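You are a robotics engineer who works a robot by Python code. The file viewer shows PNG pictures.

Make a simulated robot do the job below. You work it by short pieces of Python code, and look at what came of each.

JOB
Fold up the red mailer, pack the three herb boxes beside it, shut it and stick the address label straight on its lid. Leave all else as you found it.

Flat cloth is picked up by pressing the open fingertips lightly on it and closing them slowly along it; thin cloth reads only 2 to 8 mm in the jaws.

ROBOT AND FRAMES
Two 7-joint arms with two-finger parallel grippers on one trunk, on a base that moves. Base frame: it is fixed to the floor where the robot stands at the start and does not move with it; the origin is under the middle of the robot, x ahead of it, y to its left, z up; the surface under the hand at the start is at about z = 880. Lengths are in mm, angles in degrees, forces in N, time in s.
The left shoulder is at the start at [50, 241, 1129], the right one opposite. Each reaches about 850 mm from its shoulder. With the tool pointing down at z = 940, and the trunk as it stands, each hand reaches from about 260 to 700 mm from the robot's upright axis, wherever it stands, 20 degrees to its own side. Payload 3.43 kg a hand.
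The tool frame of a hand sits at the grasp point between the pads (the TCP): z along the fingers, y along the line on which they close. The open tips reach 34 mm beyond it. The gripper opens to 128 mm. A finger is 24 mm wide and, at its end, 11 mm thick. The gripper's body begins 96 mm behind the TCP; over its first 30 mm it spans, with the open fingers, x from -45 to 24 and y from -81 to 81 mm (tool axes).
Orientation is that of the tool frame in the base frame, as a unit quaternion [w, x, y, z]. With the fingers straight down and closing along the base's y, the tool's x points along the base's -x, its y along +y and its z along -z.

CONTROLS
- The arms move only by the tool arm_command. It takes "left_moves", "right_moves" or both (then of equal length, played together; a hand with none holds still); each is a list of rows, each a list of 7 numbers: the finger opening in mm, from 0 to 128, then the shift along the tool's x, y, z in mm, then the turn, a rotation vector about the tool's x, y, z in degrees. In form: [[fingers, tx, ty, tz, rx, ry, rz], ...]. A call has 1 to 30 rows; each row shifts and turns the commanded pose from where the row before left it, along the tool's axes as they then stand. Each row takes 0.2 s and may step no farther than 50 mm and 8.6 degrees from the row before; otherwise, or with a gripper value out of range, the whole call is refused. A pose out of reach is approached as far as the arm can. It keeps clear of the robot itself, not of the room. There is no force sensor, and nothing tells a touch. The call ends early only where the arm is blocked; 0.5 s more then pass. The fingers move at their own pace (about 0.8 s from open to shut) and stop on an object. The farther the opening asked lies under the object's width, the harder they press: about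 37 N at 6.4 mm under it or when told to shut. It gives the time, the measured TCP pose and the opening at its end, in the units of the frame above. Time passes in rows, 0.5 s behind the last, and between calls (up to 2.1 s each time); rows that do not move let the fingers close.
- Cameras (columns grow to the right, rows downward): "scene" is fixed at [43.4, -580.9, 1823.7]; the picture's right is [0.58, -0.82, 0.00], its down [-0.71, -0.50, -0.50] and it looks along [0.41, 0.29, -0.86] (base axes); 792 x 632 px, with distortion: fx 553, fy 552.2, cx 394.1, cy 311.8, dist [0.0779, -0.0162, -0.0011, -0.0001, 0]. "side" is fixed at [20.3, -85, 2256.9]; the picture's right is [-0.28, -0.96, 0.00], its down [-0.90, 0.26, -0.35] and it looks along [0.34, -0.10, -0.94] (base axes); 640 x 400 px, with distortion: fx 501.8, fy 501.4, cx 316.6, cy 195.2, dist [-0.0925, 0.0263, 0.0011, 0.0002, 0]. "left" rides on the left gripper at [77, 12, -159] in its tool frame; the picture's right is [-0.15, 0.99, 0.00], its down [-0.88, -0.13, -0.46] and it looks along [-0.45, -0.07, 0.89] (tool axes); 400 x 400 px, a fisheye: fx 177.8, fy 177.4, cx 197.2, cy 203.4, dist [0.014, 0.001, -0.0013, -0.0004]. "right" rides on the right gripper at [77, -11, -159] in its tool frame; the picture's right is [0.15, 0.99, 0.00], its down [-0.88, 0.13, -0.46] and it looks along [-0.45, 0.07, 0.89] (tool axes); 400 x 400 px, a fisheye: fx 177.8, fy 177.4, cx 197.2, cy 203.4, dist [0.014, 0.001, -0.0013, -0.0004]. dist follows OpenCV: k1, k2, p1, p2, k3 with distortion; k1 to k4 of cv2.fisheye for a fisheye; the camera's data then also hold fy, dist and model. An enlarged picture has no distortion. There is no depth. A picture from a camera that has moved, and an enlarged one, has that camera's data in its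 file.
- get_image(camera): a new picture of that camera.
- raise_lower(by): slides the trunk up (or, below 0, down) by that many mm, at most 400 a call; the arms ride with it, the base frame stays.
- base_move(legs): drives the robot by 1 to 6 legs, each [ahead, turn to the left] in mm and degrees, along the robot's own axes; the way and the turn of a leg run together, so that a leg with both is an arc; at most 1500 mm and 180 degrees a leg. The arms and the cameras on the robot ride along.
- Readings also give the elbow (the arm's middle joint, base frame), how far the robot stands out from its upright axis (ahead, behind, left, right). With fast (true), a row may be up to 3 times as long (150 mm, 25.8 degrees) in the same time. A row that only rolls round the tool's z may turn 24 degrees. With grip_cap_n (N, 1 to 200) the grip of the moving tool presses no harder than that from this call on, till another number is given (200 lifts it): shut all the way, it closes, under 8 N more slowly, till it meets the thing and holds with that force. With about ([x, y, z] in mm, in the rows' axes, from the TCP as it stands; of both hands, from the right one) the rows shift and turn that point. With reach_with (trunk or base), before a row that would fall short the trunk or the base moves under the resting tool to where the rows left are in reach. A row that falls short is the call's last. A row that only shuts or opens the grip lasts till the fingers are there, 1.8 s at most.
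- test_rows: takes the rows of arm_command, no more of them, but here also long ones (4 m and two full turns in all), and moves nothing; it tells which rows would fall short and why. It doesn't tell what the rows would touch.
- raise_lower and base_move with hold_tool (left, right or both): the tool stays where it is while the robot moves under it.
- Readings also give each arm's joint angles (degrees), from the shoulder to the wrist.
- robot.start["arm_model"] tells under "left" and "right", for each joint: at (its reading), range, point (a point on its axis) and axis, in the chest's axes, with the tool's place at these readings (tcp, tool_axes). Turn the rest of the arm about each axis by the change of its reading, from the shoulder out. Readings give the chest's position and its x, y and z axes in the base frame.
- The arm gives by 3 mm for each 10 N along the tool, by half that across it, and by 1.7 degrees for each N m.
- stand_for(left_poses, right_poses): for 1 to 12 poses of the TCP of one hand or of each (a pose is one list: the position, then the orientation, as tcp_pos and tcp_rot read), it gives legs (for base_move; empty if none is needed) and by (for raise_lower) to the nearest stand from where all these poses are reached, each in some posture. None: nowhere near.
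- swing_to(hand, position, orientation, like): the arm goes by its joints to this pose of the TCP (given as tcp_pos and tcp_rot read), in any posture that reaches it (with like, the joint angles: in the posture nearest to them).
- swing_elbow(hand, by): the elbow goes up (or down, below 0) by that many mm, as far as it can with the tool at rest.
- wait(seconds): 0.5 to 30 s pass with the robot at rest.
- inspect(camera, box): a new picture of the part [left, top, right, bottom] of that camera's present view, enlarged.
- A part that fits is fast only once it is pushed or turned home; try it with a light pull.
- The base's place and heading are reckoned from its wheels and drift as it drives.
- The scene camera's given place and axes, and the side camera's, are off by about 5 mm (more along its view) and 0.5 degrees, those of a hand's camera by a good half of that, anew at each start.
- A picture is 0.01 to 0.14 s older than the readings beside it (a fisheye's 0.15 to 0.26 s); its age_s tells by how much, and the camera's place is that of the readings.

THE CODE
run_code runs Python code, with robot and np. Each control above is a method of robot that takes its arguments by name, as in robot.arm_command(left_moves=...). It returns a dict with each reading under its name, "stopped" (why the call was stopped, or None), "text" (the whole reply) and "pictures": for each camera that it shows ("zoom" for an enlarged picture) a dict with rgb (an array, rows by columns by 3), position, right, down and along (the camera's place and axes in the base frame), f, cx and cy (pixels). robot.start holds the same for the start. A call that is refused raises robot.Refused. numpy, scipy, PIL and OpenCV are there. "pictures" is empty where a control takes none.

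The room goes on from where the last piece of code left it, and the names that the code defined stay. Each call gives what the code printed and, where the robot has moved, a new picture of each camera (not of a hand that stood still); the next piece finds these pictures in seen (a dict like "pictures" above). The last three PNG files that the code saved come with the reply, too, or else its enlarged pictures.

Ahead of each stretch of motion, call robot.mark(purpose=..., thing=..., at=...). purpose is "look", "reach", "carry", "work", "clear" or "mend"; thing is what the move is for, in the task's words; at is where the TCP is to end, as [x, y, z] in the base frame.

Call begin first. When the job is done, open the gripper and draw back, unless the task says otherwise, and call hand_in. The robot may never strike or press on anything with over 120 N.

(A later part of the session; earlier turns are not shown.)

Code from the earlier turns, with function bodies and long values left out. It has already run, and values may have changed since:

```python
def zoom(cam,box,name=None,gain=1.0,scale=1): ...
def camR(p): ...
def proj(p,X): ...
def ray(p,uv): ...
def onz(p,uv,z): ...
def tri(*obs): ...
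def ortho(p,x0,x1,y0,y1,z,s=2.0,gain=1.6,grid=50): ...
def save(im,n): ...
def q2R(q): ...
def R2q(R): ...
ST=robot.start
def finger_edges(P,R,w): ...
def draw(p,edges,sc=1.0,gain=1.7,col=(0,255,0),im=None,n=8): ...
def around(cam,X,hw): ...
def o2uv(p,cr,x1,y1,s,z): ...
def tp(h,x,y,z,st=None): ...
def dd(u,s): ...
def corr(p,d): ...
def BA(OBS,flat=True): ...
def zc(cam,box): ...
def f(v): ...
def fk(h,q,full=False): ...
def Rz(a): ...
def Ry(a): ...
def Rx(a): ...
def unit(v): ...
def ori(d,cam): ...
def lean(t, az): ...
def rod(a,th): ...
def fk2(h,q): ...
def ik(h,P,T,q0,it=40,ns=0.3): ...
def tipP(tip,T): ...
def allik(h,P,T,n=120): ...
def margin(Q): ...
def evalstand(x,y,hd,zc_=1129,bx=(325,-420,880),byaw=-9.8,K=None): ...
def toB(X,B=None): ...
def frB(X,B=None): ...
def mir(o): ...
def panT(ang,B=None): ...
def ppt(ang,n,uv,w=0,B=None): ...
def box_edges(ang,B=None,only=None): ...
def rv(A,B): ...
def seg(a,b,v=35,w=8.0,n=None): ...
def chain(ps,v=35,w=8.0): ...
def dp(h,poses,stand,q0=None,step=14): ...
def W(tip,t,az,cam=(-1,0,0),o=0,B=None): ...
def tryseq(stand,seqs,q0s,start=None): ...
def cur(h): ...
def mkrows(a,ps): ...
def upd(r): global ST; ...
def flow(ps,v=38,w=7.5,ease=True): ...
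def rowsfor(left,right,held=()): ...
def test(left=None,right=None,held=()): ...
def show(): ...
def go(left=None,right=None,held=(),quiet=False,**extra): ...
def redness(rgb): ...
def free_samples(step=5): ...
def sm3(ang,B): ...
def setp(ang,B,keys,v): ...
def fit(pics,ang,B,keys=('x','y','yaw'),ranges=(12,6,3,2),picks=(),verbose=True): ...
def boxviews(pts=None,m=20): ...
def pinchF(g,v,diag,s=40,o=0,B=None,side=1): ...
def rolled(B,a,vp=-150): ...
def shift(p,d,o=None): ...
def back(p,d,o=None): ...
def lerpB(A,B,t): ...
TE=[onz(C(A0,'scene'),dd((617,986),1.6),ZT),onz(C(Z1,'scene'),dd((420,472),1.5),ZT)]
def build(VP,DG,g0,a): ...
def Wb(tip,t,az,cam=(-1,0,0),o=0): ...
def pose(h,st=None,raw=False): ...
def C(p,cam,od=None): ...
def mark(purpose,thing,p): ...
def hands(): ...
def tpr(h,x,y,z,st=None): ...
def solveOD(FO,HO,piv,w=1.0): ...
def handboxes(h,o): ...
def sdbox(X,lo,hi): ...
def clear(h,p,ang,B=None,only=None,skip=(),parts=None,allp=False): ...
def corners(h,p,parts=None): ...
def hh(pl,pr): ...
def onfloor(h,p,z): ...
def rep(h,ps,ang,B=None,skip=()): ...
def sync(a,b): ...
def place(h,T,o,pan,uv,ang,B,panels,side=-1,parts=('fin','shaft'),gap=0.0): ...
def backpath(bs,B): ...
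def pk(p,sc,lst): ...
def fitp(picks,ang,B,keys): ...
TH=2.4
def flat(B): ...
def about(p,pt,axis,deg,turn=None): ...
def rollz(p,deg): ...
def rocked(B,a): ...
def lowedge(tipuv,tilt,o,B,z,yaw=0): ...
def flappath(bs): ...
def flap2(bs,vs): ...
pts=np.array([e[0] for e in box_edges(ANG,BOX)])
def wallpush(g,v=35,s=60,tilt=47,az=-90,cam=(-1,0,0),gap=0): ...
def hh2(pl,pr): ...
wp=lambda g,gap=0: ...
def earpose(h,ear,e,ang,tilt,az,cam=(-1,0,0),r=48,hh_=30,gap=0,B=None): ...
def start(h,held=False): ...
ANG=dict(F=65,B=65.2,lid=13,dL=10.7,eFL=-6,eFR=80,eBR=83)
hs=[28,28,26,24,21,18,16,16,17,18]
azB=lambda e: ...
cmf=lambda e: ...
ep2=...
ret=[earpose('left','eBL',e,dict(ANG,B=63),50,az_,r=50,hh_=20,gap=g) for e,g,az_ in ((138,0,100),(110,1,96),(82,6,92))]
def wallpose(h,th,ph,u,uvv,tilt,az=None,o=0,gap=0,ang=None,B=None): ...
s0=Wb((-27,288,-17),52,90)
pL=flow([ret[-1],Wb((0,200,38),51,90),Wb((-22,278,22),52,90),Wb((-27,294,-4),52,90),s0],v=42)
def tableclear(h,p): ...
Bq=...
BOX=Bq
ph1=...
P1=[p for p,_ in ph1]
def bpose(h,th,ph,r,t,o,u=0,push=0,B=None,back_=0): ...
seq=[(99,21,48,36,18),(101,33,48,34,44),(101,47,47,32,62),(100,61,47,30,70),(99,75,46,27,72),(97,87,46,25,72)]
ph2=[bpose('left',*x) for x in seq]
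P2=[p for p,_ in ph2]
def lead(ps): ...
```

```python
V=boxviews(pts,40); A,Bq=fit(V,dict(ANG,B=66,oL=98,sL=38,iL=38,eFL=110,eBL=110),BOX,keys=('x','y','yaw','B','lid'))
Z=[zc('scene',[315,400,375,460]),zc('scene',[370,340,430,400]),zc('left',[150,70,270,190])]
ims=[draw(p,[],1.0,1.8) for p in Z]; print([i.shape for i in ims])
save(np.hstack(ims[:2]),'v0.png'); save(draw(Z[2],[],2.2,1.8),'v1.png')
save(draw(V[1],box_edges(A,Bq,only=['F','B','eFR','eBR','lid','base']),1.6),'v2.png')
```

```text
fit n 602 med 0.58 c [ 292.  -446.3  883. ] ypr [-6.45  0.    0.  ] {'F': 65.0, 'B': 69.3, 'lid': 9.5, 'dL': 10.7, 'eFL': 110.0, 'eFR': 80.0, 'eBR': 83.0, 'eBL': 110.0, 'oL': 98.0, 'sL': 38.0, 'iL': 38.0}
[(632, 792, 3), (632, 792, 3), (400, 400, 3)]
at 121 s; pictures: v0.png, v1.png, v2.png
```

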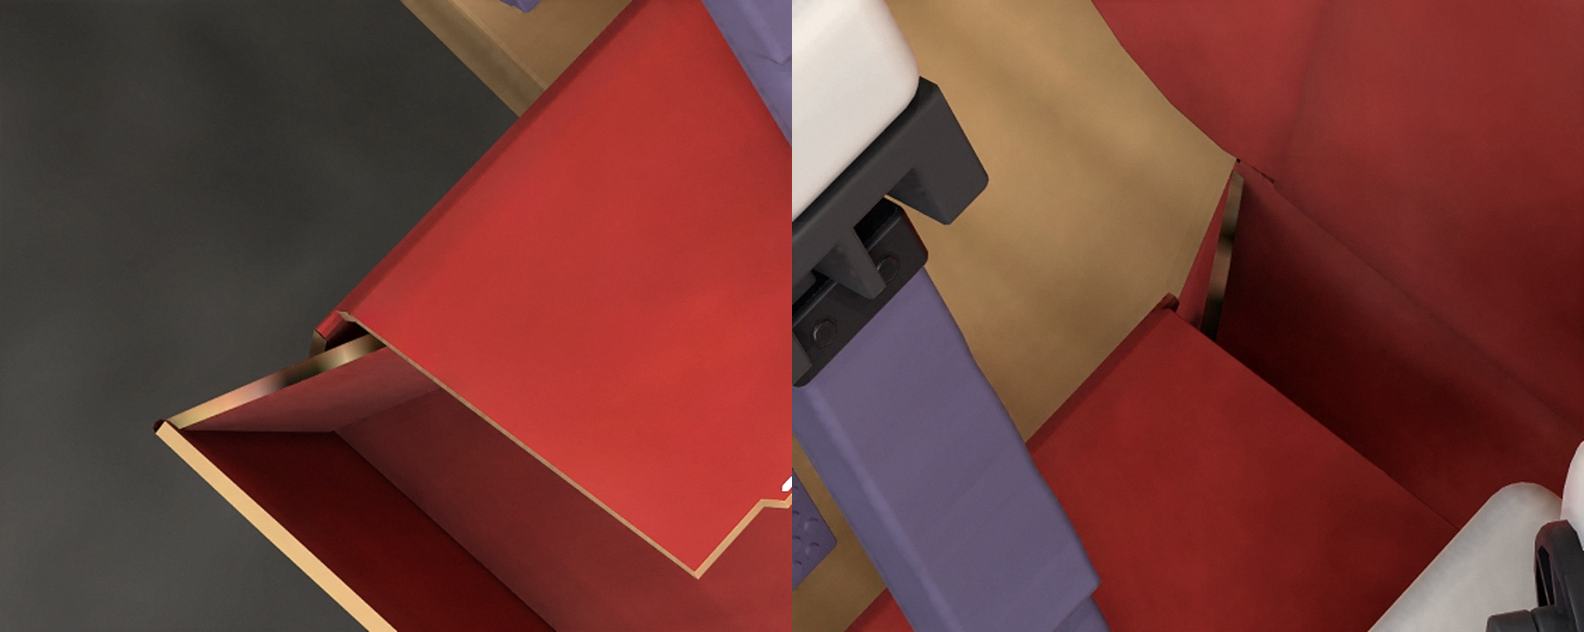

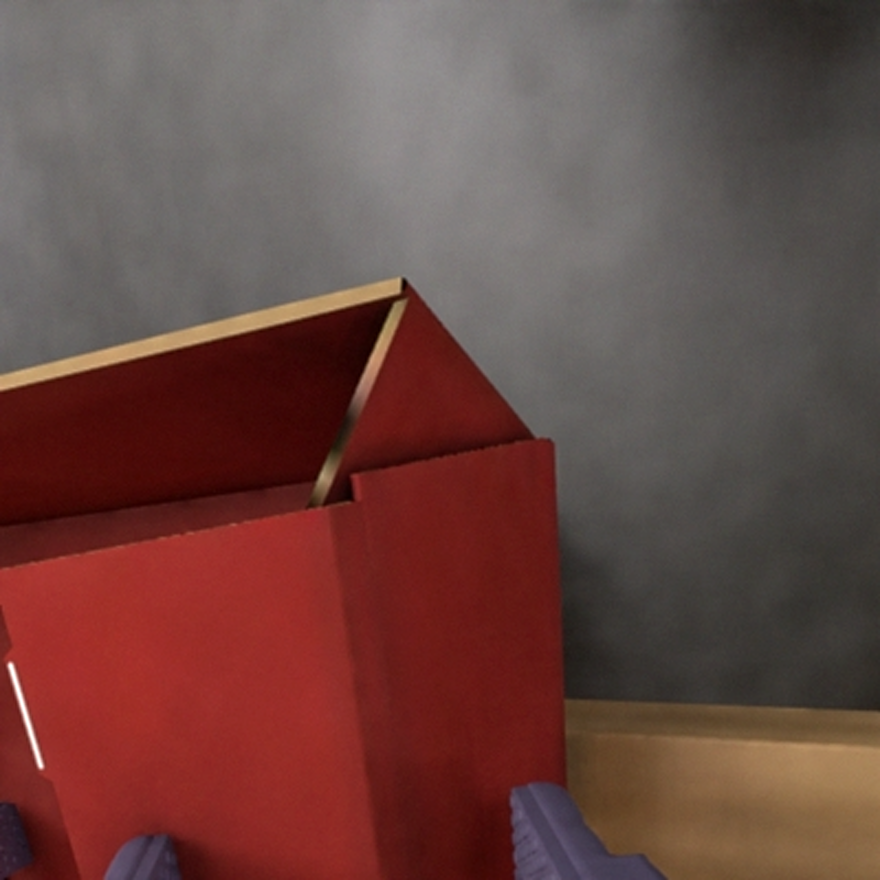

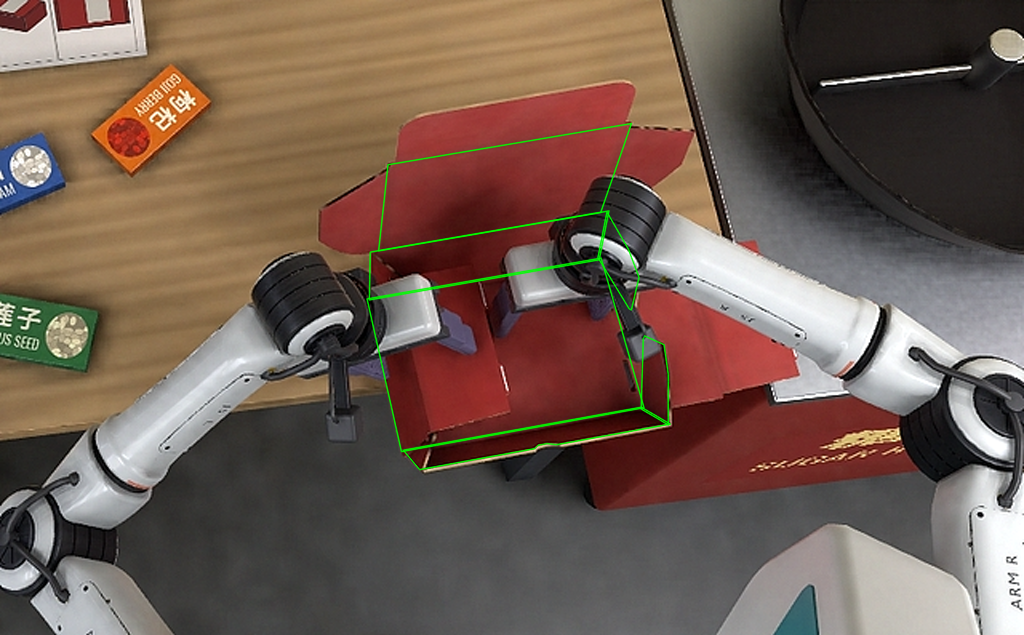

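```python
A,_=fit(V,dict(ANG,B=66,oL=99,sL=36,iL=36,eFL=110,eBL=110),BOX,keys=('B','lid')); ANG=A
def P2x(g): g=np.radians(g); return -66.5*np.cos(g)+44.5*np.sin(g), 66.5*np.sin(g)+44.5*np.cos(g)-1.2
print(P2x(ANG['F']),P2x(ANG['B']), toB(ppt(ANG,'eFR',(-141,-158),0,BOX)), toB(ppt(ANG,'eBR',(141,-158),0,BOX)))
b=start('right',True)
top=Wb((0,-120,88),0,0,(0,1,0),114)
r1=shift(b,BOX['R']@np.array([-4,-6,60]),70); r2=Wb((12,-70,112),0,0,(-1,0.45,0),80); r3=Wb((2,-114,108),0,0,(-0.25,1,0),110)
pR=flow([b,r1,r2,r3,top],v=40,w=8.2)
rep('right',pR,ANG,BOX)
a=start('left',True); aL=shift(a,(0,0,7)); print([hh2(aL,p)[0] for p in pR])
if test(left=[aL],right=pR,held=['left','right']):
    mark('reach','red mailer right ears',top); go(left=[aL],right=pR,held=['left','right'])
    V=boxviews(pts,40); A,Bq=fit(V,ANG,BOX,keys=('x','y','yaw'))
    Z=[V[0],V[1],C(robot.get_image(camera='right')['pictures']['right'],'right')]
    for i,p in enumerate(Z): save(draw(p,box_edges(A,BOX)+hands(),(1.3,1.5,2.4)[i]),f'v{i}.png')
    print(toB(cur('right')[0]))
```

```text
fit n 532 med 0.47 c [ 287.88 -446.9   883.  ] ypr [-6.18  0.    0.  ] {'F': 65.0, 'B': 65.7, 'lid': 12.8, 'dL': 10.7, 'eFL': 110.0, 'eFR': 80.0, 'eBR': 83.0, 'eBL': 110.0, 'oL': 99.0, 'sL': 36.0, 'iL': 36.0}
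(np.float64(12.226582117374413), np.float64(77.87598048539834)) (np.float64(13.247832857352005), np.float64(77.71131049845557)) [ -62.61 -119.96   77.72] [  61.33 -117.64   77.68]
right 12:base/fin+1 15:eBR/shaft-1 17:eBR/fin-1 19:eBR/fin-1 37:eBR/fin-1 39:eFR/fin-1 35:eFR/fin-1 34:eFR/fin-1 33:eFR/fin-1 32:eFR/fin-1 31:eFR/fin-1 30:eFR/fin-1 26:eFR/fin-1 17:eFR/fin-1 9:eFR/fin-1
[43, 49, 56, 61, 68, 76, 84, 94, 107, 120, 119, 119, 119, 117, 115]
test 15 rows: every row is in reach
left: tip [ 298.3  -359.42  951.89] open 71.7 q [50.2, 37.3, -36.5, 114.1, -102.2, 99.6, -108.5] err [ 0.41 -4.9   2.4 ] rot [ 1.03 -0.05  0.29]
right: tip [ 276.32 -566.9   971.94] open 114.4 q [92.7, 25.0, -83.1, 88.4, -87.8, 97.9, -38.9] err [ 1.36 -0.69  0.94] rot [-0.08  0.09  0.25]
t 124.5 base [-157.2, -317.9, -18.7] chest [-153.7, -320.8, 1181.7]
fit n 483 med 0.6 c [ 286.96 -445.74  883.  ] ypr [-6.44  0.    0.  ] {'F': 65.0, 'B': 65.7, 'lid': 12.8, 'dL': 10.7, 'eFL': 110.0, 'eFR': 80.0, 'eBR': 83.0, 'eBL': 110.0, 'oL': 99.0, 'sL': 36.0, 'iL': 36.0}
[   1.43 -120.54   88.94]
at 125 s; pictures: scene, right, side, v0.png, v1.png, v2.png
```

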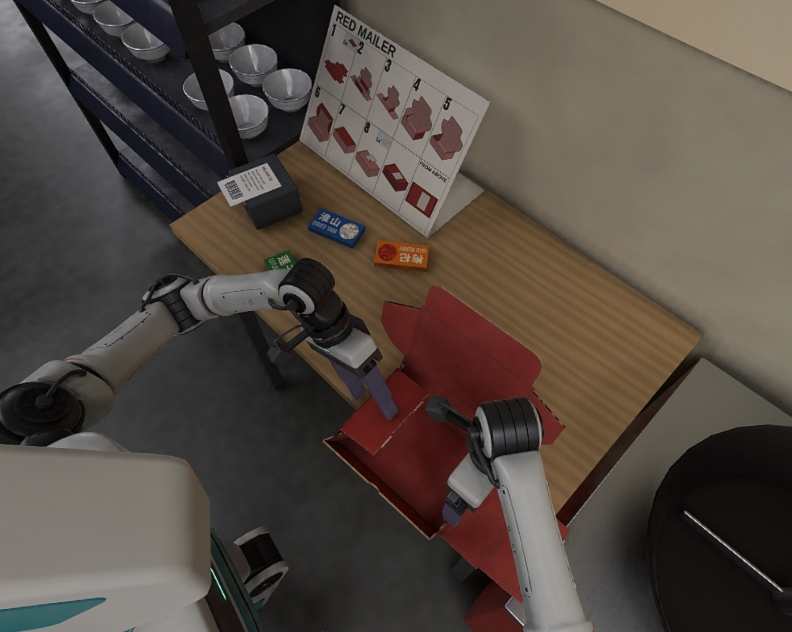

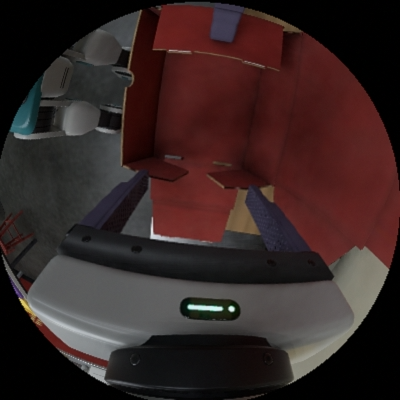

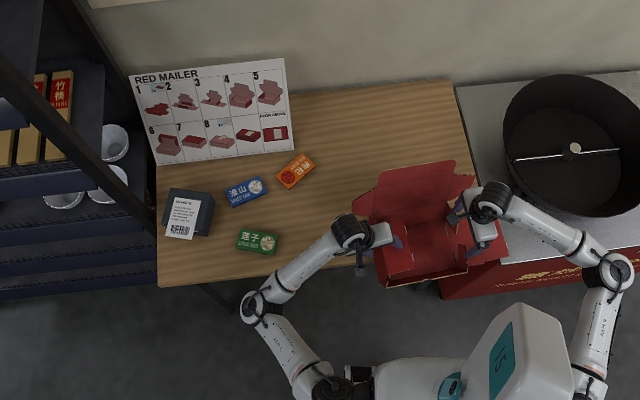

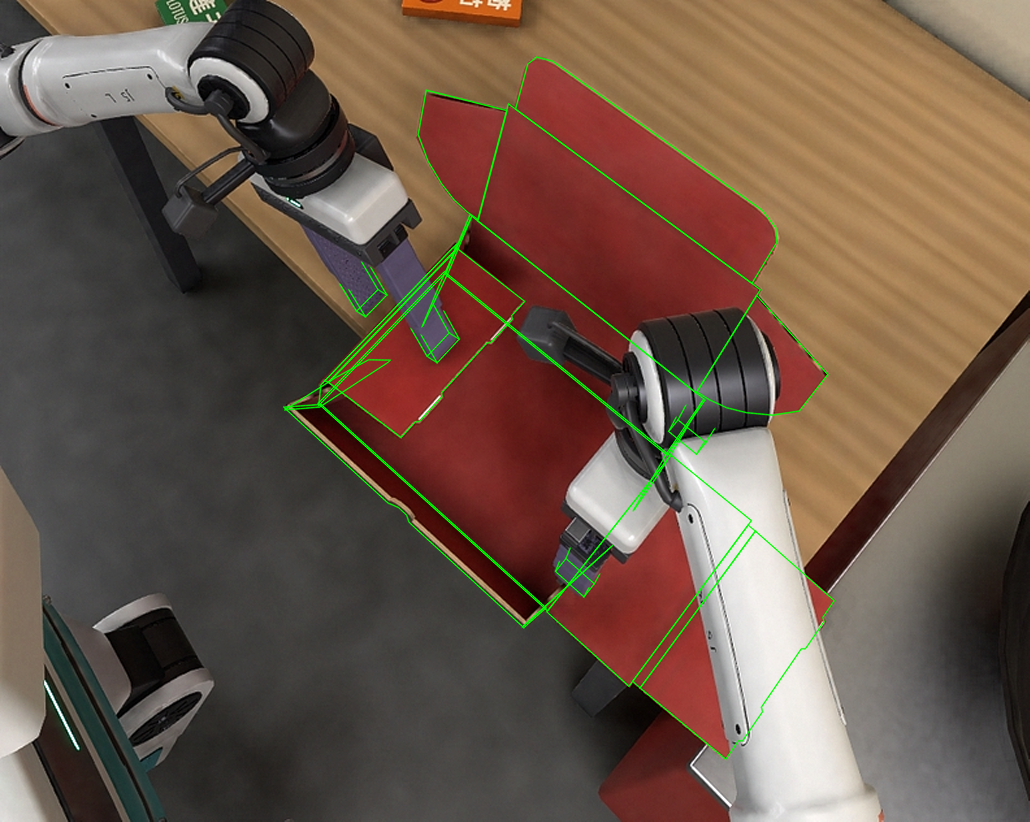

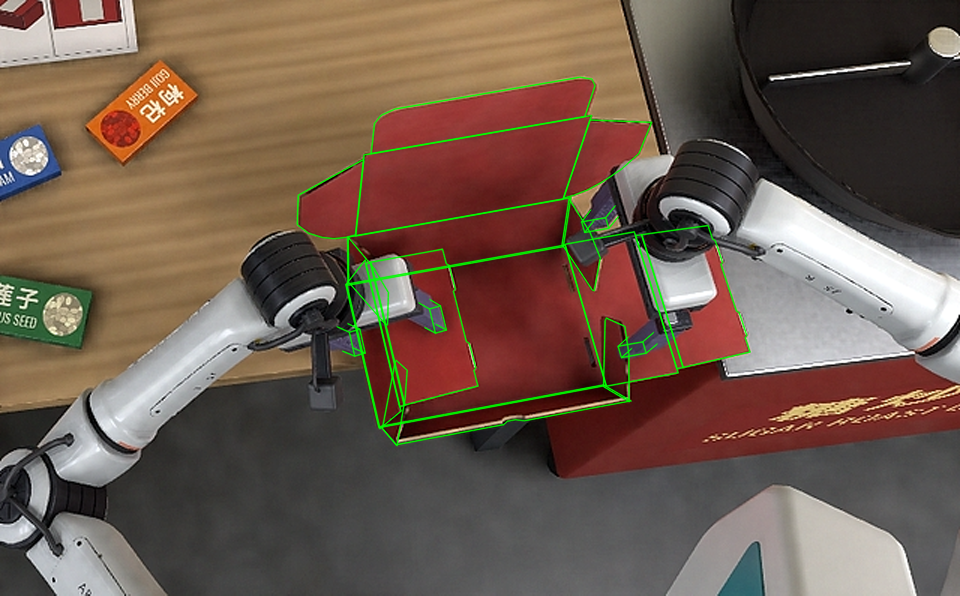

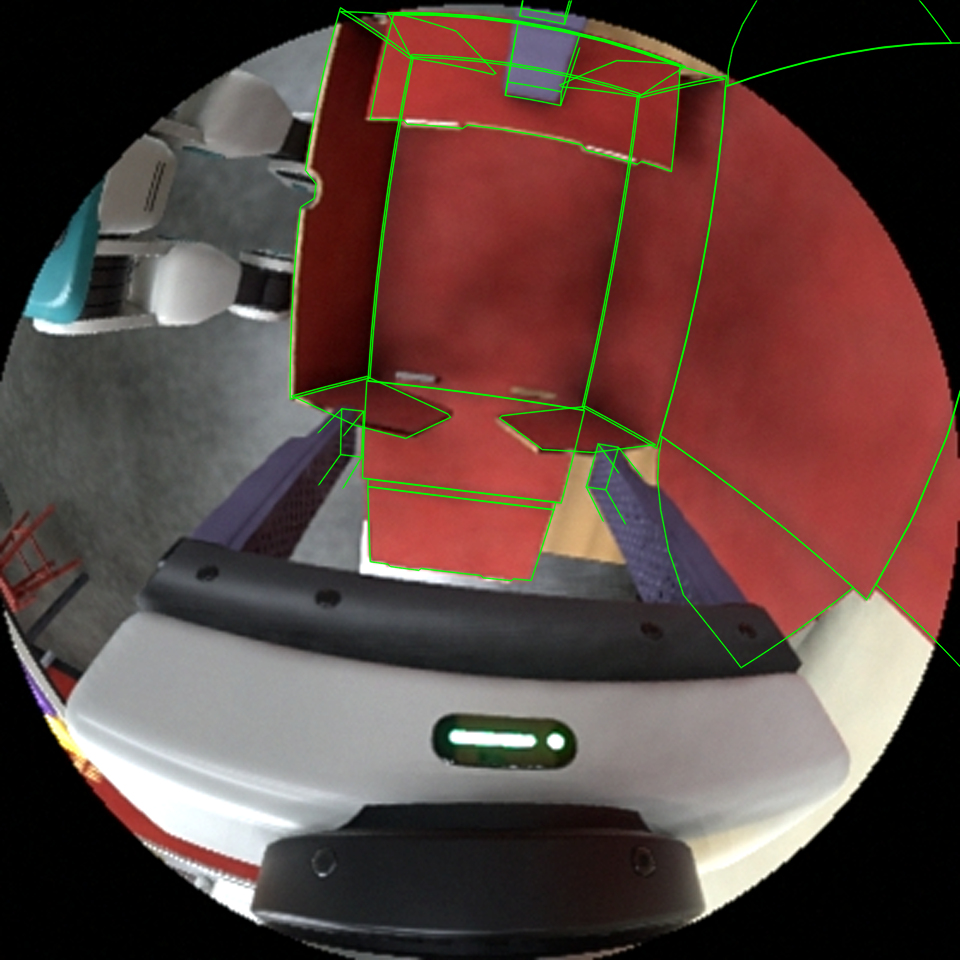

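```python
pR=[Wb((-0.5,-119,z),0,0,(0,1,0),o) for z,o in ((78,114),(74,104),(72,90),(69,76),(66,63),(62,52),(58,46),(55,46))]
if test(right=pR):
    mark('work','red mailer right ears',pR[-1]); go(right=pR)
    ANG.update(F=91,B=91,lid=1,eFL=92,eBL=92,oL=91,sL=43,iL=43)
    V=boxviews(pts,40); A,Bq=fit(V,ANG,BOX,keys=('x','y','yaw'))
    Z=[V[0],V[1],C(robot.get_image(camera='right')['pictures']['right'],'right')]
    for i,p in enumerate(Z): save(draw(p,box_edges(A,BOX)+hands(),(1.3,1.5,2.4)[i]),f'v{i}.png')
    print(toB(cur('right')[0]),toB(cur('left')[0]))
```

```text
test 8 rows: every row is in reach
left: tip [ 297.87 -356.7   949.68] open 71.2 q [50.2, 37.3, -36.9, 114.0, -102.6, 99.9, -108.3] err [-0.02 -2.18  0.19] rot [ 0.23 -0.08 -0.06]
right: tip [ 276.46 -564.07  949.34] open 44.5 q [90.4, 25.4, -84.2, 89.7, -90.1, 95.3, -38.7] err [ 1.89  1.08 11.34] rot [-0.8   0.2  -0.16]
t 126.3 base [-157.2, -317.9, -18.7] chest [-156.0, -320.4, 1181.6]
fit n 573 med 0.82 c [ 286.   -444.84  883.  ] ypr [-6.76  0.    0.  ] {'F': 91.0, 'B': 91.0, 'lid': 1.0, 'dL': 10.7, 'eFL': 92.0, 'eFR': 80.0, 'eBR': 83.0, 'eBL': 92.0, 'oL': 91.0, 'sL': 43.0, 'iL': 43.0}
[   1.26 -117.72   66.34] [ 0.22 90.75 66.68]
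at 126 s; pictures: scene, right, side, v0.png, v1.png, v2.png
```

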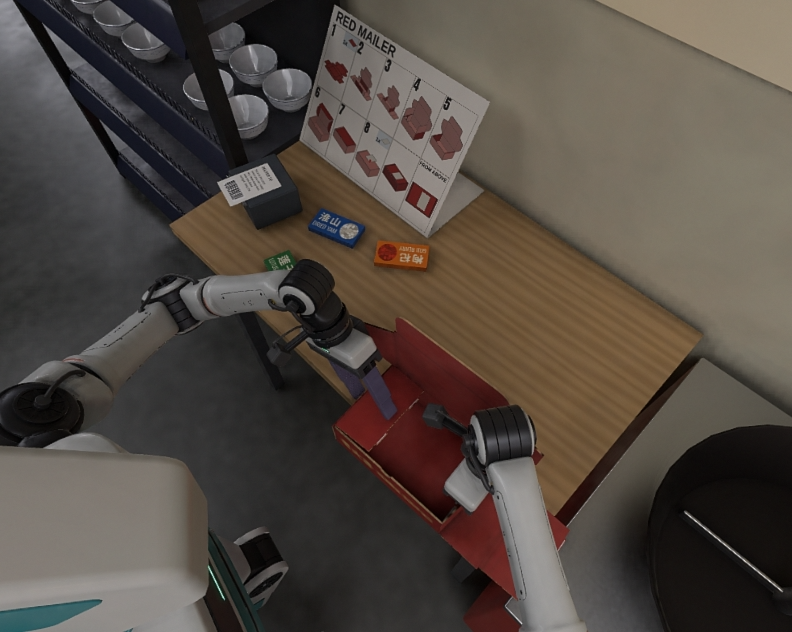

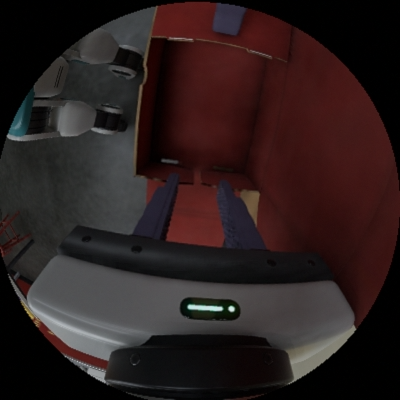

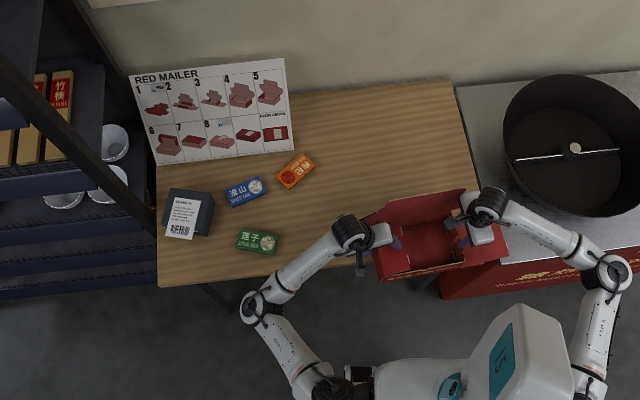

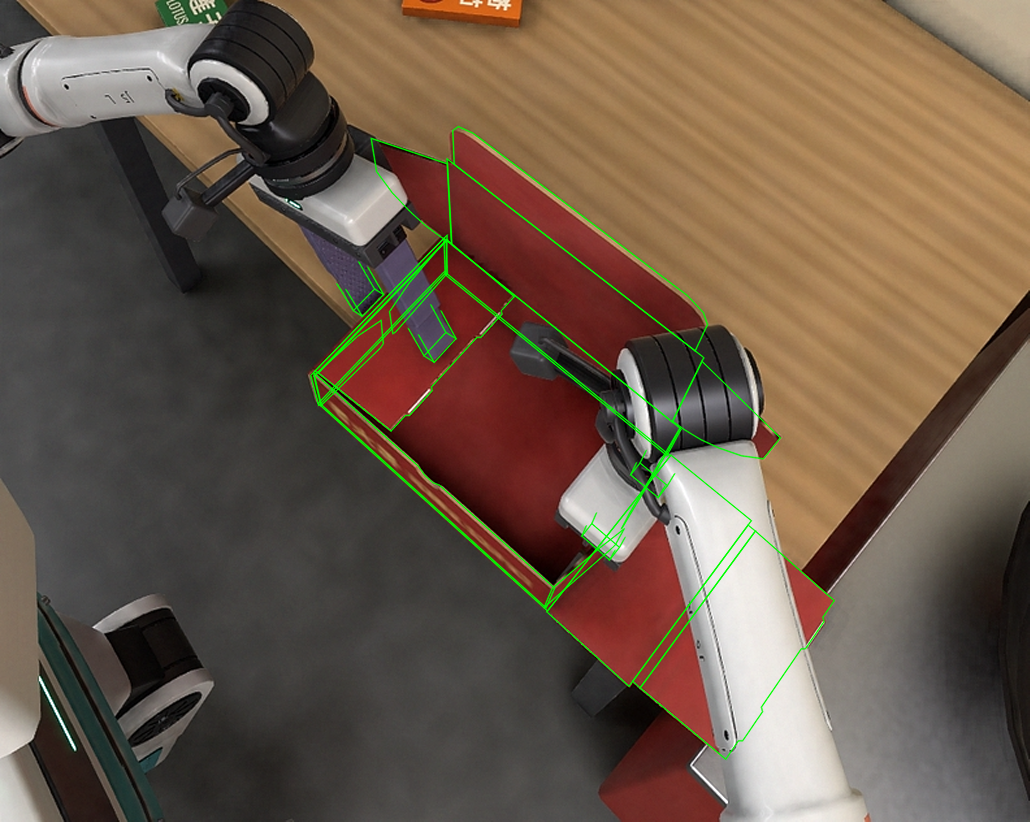

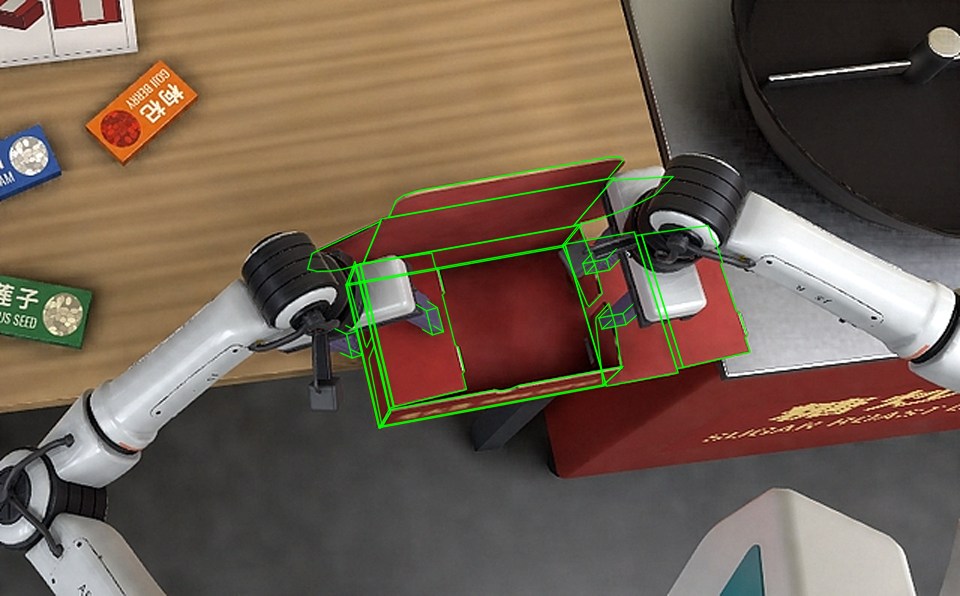

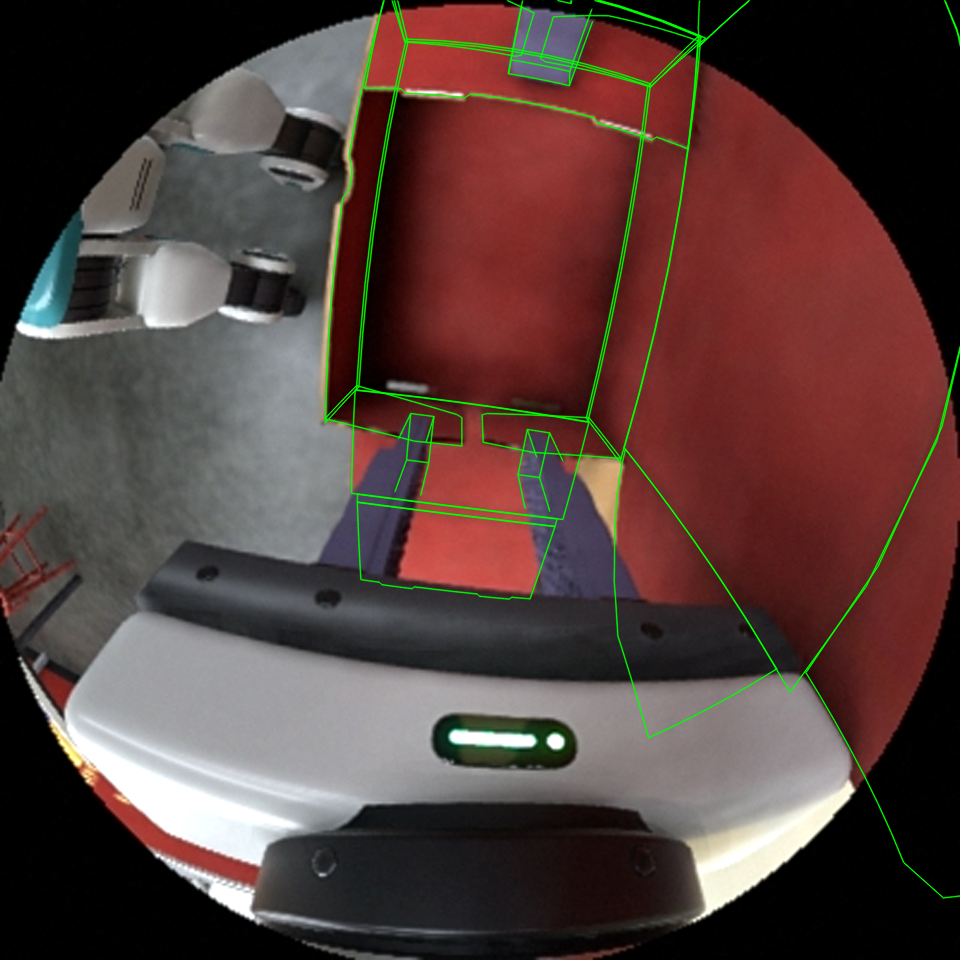

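```python
def abpose(h,ph,r,t,u=0,dz=0,sq=0,B=None,back_=0,vout=116.9):
    "inner finger's pad corner on the inner wall, outer finger's pad corner on the outer wall"
    S='L' if h=='left' else 'R'; sv=1 if h=='left' else -1; B=B or BOX
    a=dict(ANG); a.update({'o'+S:90.5,'s'+S:ph/2,'i'+S:ph/2})
    X=toB(ppt(a,'i'+S,(u,sv*(196+r)),-TH,B),B); tr=np.radians(t)
    o=(vout-sv*X[1])/np.cos(tr); c=X+np.array([0,sv*np.cos(tr),-np.sin(tr)])*o/2+[0,0,dz]
    return (frB(c,B),B['R']@Ry(-back_)@ori(lean(t,sv*90),(-1,0,0)),max(0,o-sq)),a
print(toB(cur('left')[0]))
seq=[(97,52,22),(110,51,19),(124,50,15),(138,50,11),(151,50,7),(163,50,4)]
ph3=[abpose('left',*x,sq=1.5) for x in seq]; P3=[p for p,_ in ph3]
print([(toB(p[0]).round(1),round(p[2],1)) for p in P3]); rep('left',P3,[a for _,a in ph3],BOX,skip=('iL','oL','sL','eFL','eBL'))
if test(left=lead(P3)):
    mark('work','red mailer left inner wall',P3[-1]); go(left=lead(P3)); print(ST['left_elbow'])
    A=ph3[-1][1]; print(toB(cur('left')[0]))
    Z=[zc('scene',[320,350,430,470]),zc('right',[130,0,310,110]),zc('left',[130,80,280,230])]
    for i,p in enumerate(Z): save(draw(p,box_edges(A,BOX,only=['oL','sL','iL']) if i==0 else [],(1.3,2.6,2.2)[i],2.2),f'v{i}.png')
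```

```text
[ 0.22 90.75 66.68]
[(array([-0. , 87.6, 59.6]), np.float64(61.8)), (array([ 0. , 89.1, 50.2]), np.float64(57.3)), (array([-0. , 92.1, 41.8]), np.float64(50.0)), (array([-0. , 95.8, 34.3]), np.float64(41.5)), (array([ -0. , 100.3,  29. ]), np.float64(32.0)), (array([  0. , 105. ,  25.3]), np.float64(22.4))]
left 4:dL/bump 5:dL/bump 6:dL/bump 7:dL/bump 8:dL/bump 9:dL/bump
test 6 rows: every row is in reach
left: tip [ 299.51 -343.82  908.93] open 22.8 q [65.6, 32.5, -60.9, 106.5, -105.3, 105.7, -101.0] err [ 0.32 -1.29  0.66] rot [0.13 0.01 0.12]
right: tip [ 275.82 -563.33  948.05] open 44.5 q [90.2, 25.4, -84.3, 89.9, -90.3, 94.9, -38.6] err [ 1.24  1.82 10.05] rot [-1.03  0.46 -0.08]
t 128.0 base [-157.2, -318.0, -18.7] chest [-154.9, -321.1, 1186.1]
[258.7, -48.4, 1080.5]
[  0.46 103.73  25.93]
at 128 s; pictures: scene, left, side, v0.png, v1.png, v2.png
```

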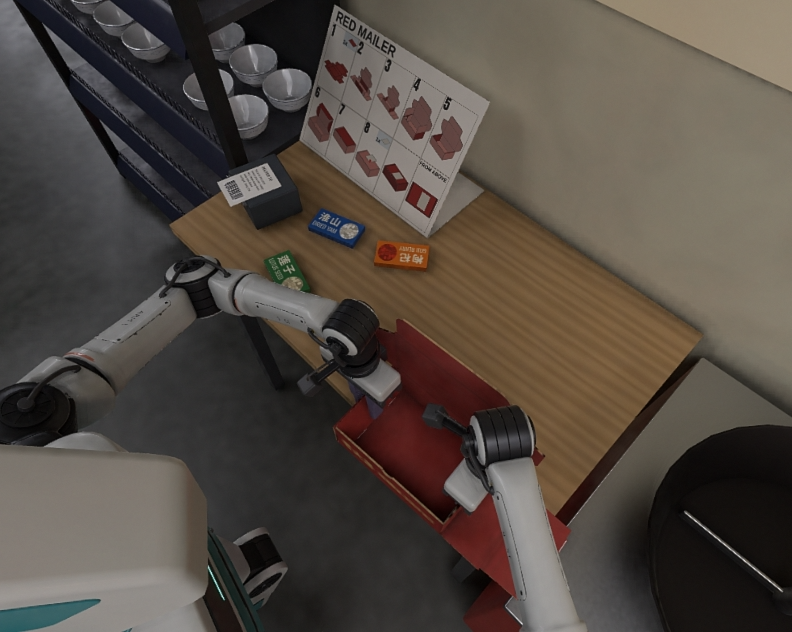

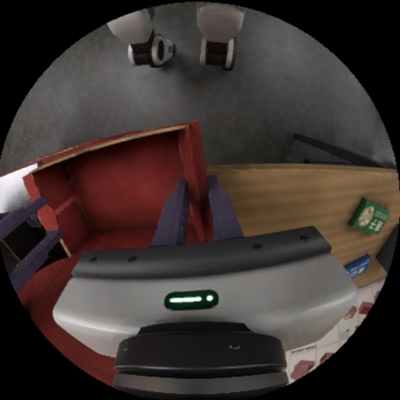

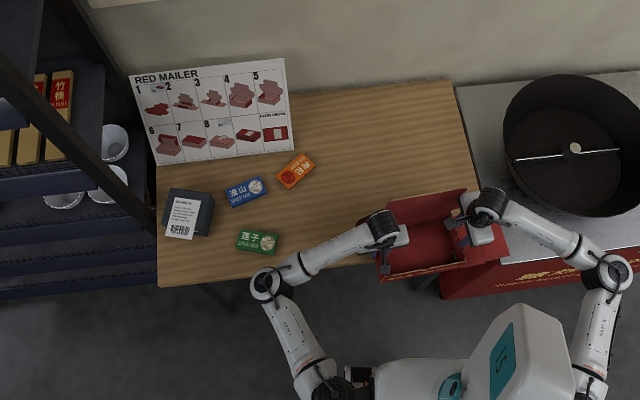

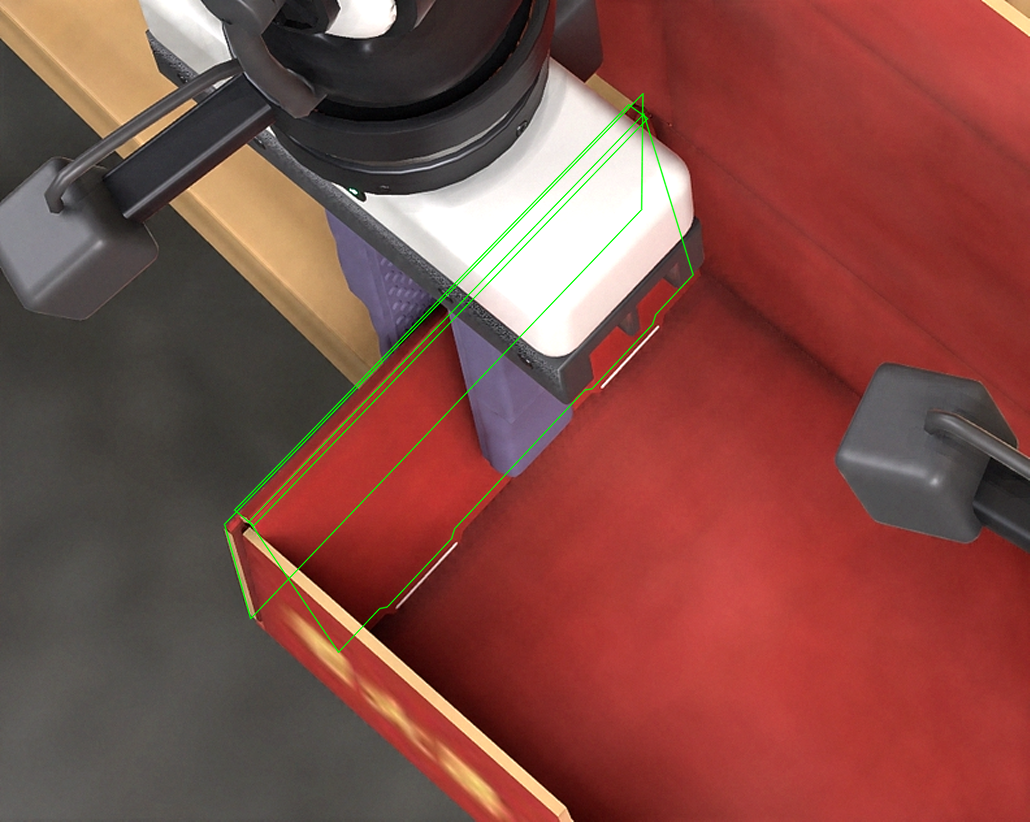

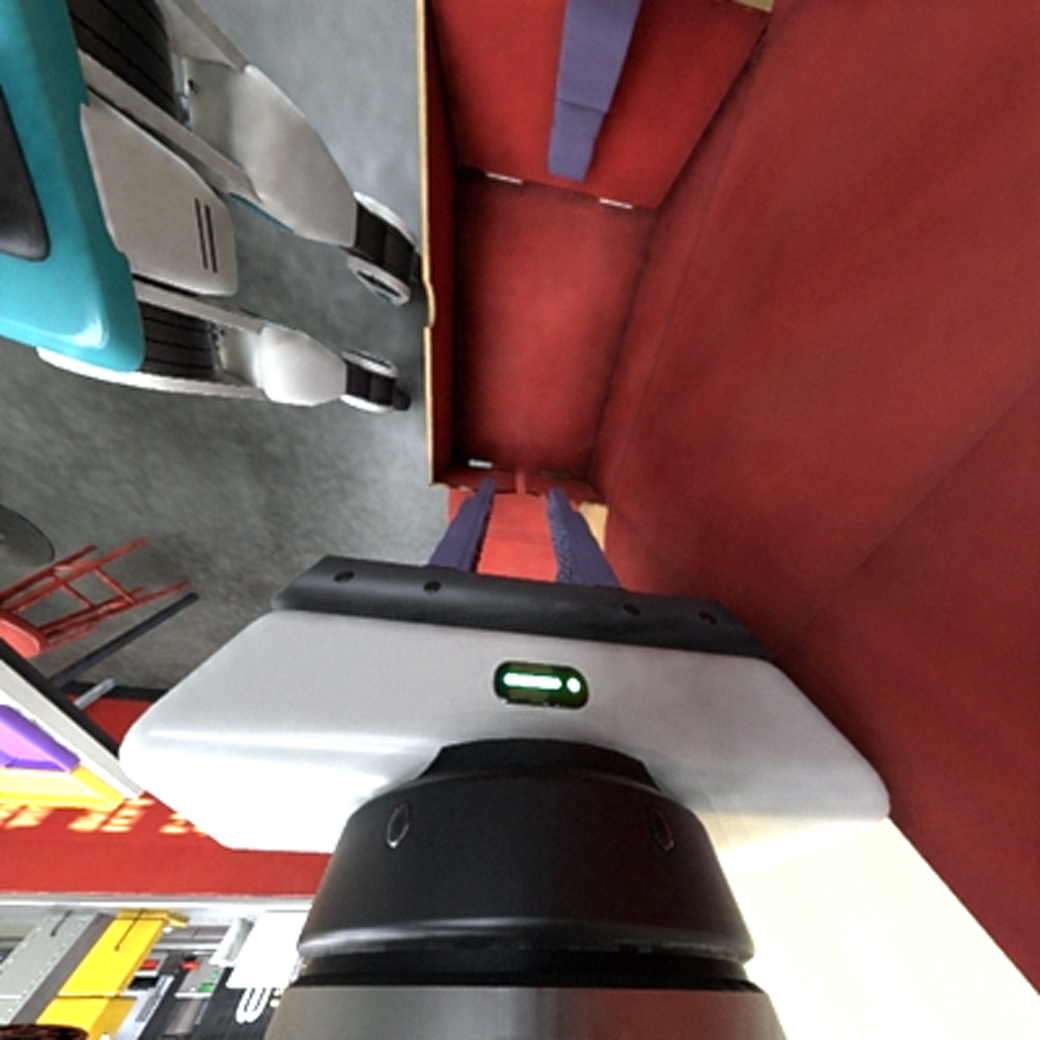

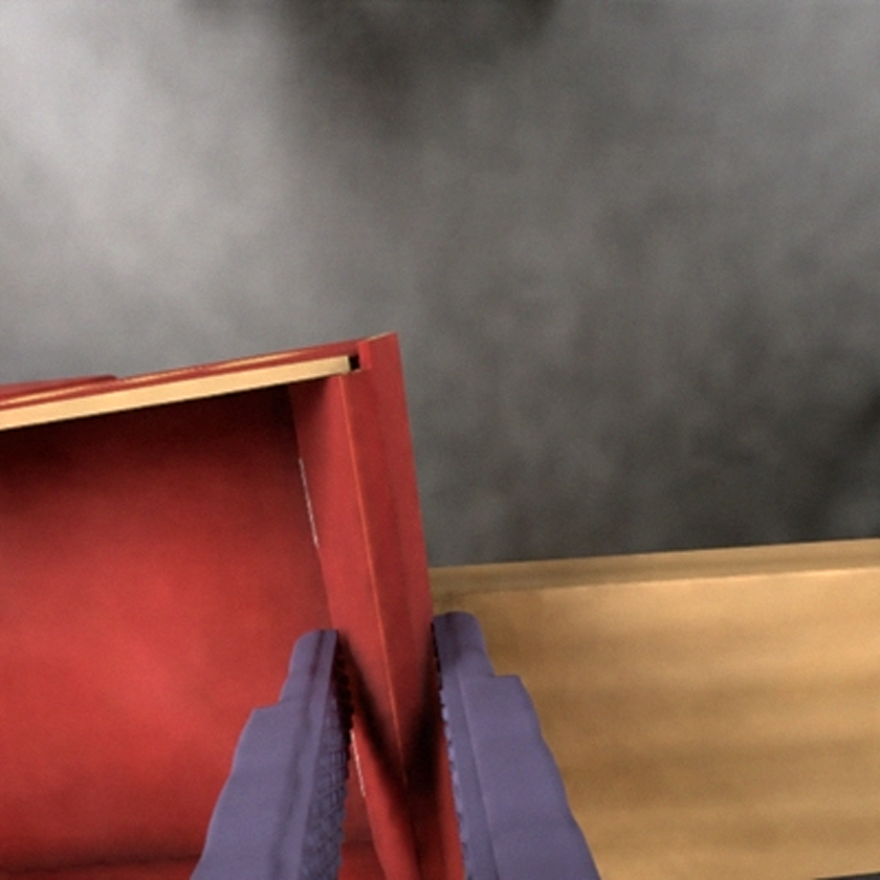

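```python
P4=[abpose('left',171,50,2,dz=-1,sq=4)[0],abpose('left',177,50,0.7,dz=-2.5,sq=7)[0],abpose('left',180,50,0,dz=-4,sq=9)[0],abpose('left',180,50,0,dz=-7,sq=9)[0]]
print([(toB(p[0]).round(1),round(p[2],1)) for p in P4])
mark('work','red mailer left inner wall tabs',P4[-1]); r=go(left=lead(P4)); print(r['text'][:300]); print(toB(cur('left')[0]))
Z=[zc('scene',[325,375,405,455]),zc('left',[150,100,250,200]),zc('right',[170,20,290,100])]
for i,p in enumerate(Z): save(draw(p,[],(1.3,2.2,2.2)[i],2.4),f'v{i}.png')
```

```text
[(array([ -0. , 108.3,  22.7]), np.float64(13.1)), (array([  0. , 110.9,  20.4]), np.float64(4.9)), (array([  0. , 112.2,  18.7]), np.float64(0.3)), (array([  0. , 112.2,  15.7]), np.float64(0.3))]
left: tip [ 298.19 -336.58  903.84] open 8.0 q [72.5, 32.8, -70.2, 105.0, -101.7, 103.3, -98.6] err [-1.78 -1.27  5.11] rot [ 0.    0.   -0.23]
right: tip [ 275.76 -563.28  947.95] open 44.5 q [90.3, 25.4, -84.2, 89.8, -90.3, 95.0, -38.7] err [1.19 1.87 9.95] rot [-1.12  0.38 -0.08]
t 129.3 base [-157.2, -317.9, -18.7] chest [-155.7, -322.0, 1183.5]
time_s: 129.3
left_tcp_pos: [298.4, -340.9, 937.9]
left_tcp_rot: [0.0, 0.051, 0.999, 0.0]
left_gripper_width: 8.0
left_joint angles: [72.5, 32.8, -70.2, 105.0, -101.7, 103.3, -98.6]
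left_elbow: [267.3, -49.9, 1108.3]
right_tcp_pos: [275.7, -567.8, 982.0]
right_tcp_rot: [0.005, 0.743, 0.669, 0.009]
r
[ -1.63 110.79  20.84]
at 129 s; pictures: scene, left, side, v0.png, v1.png, v2.png
```

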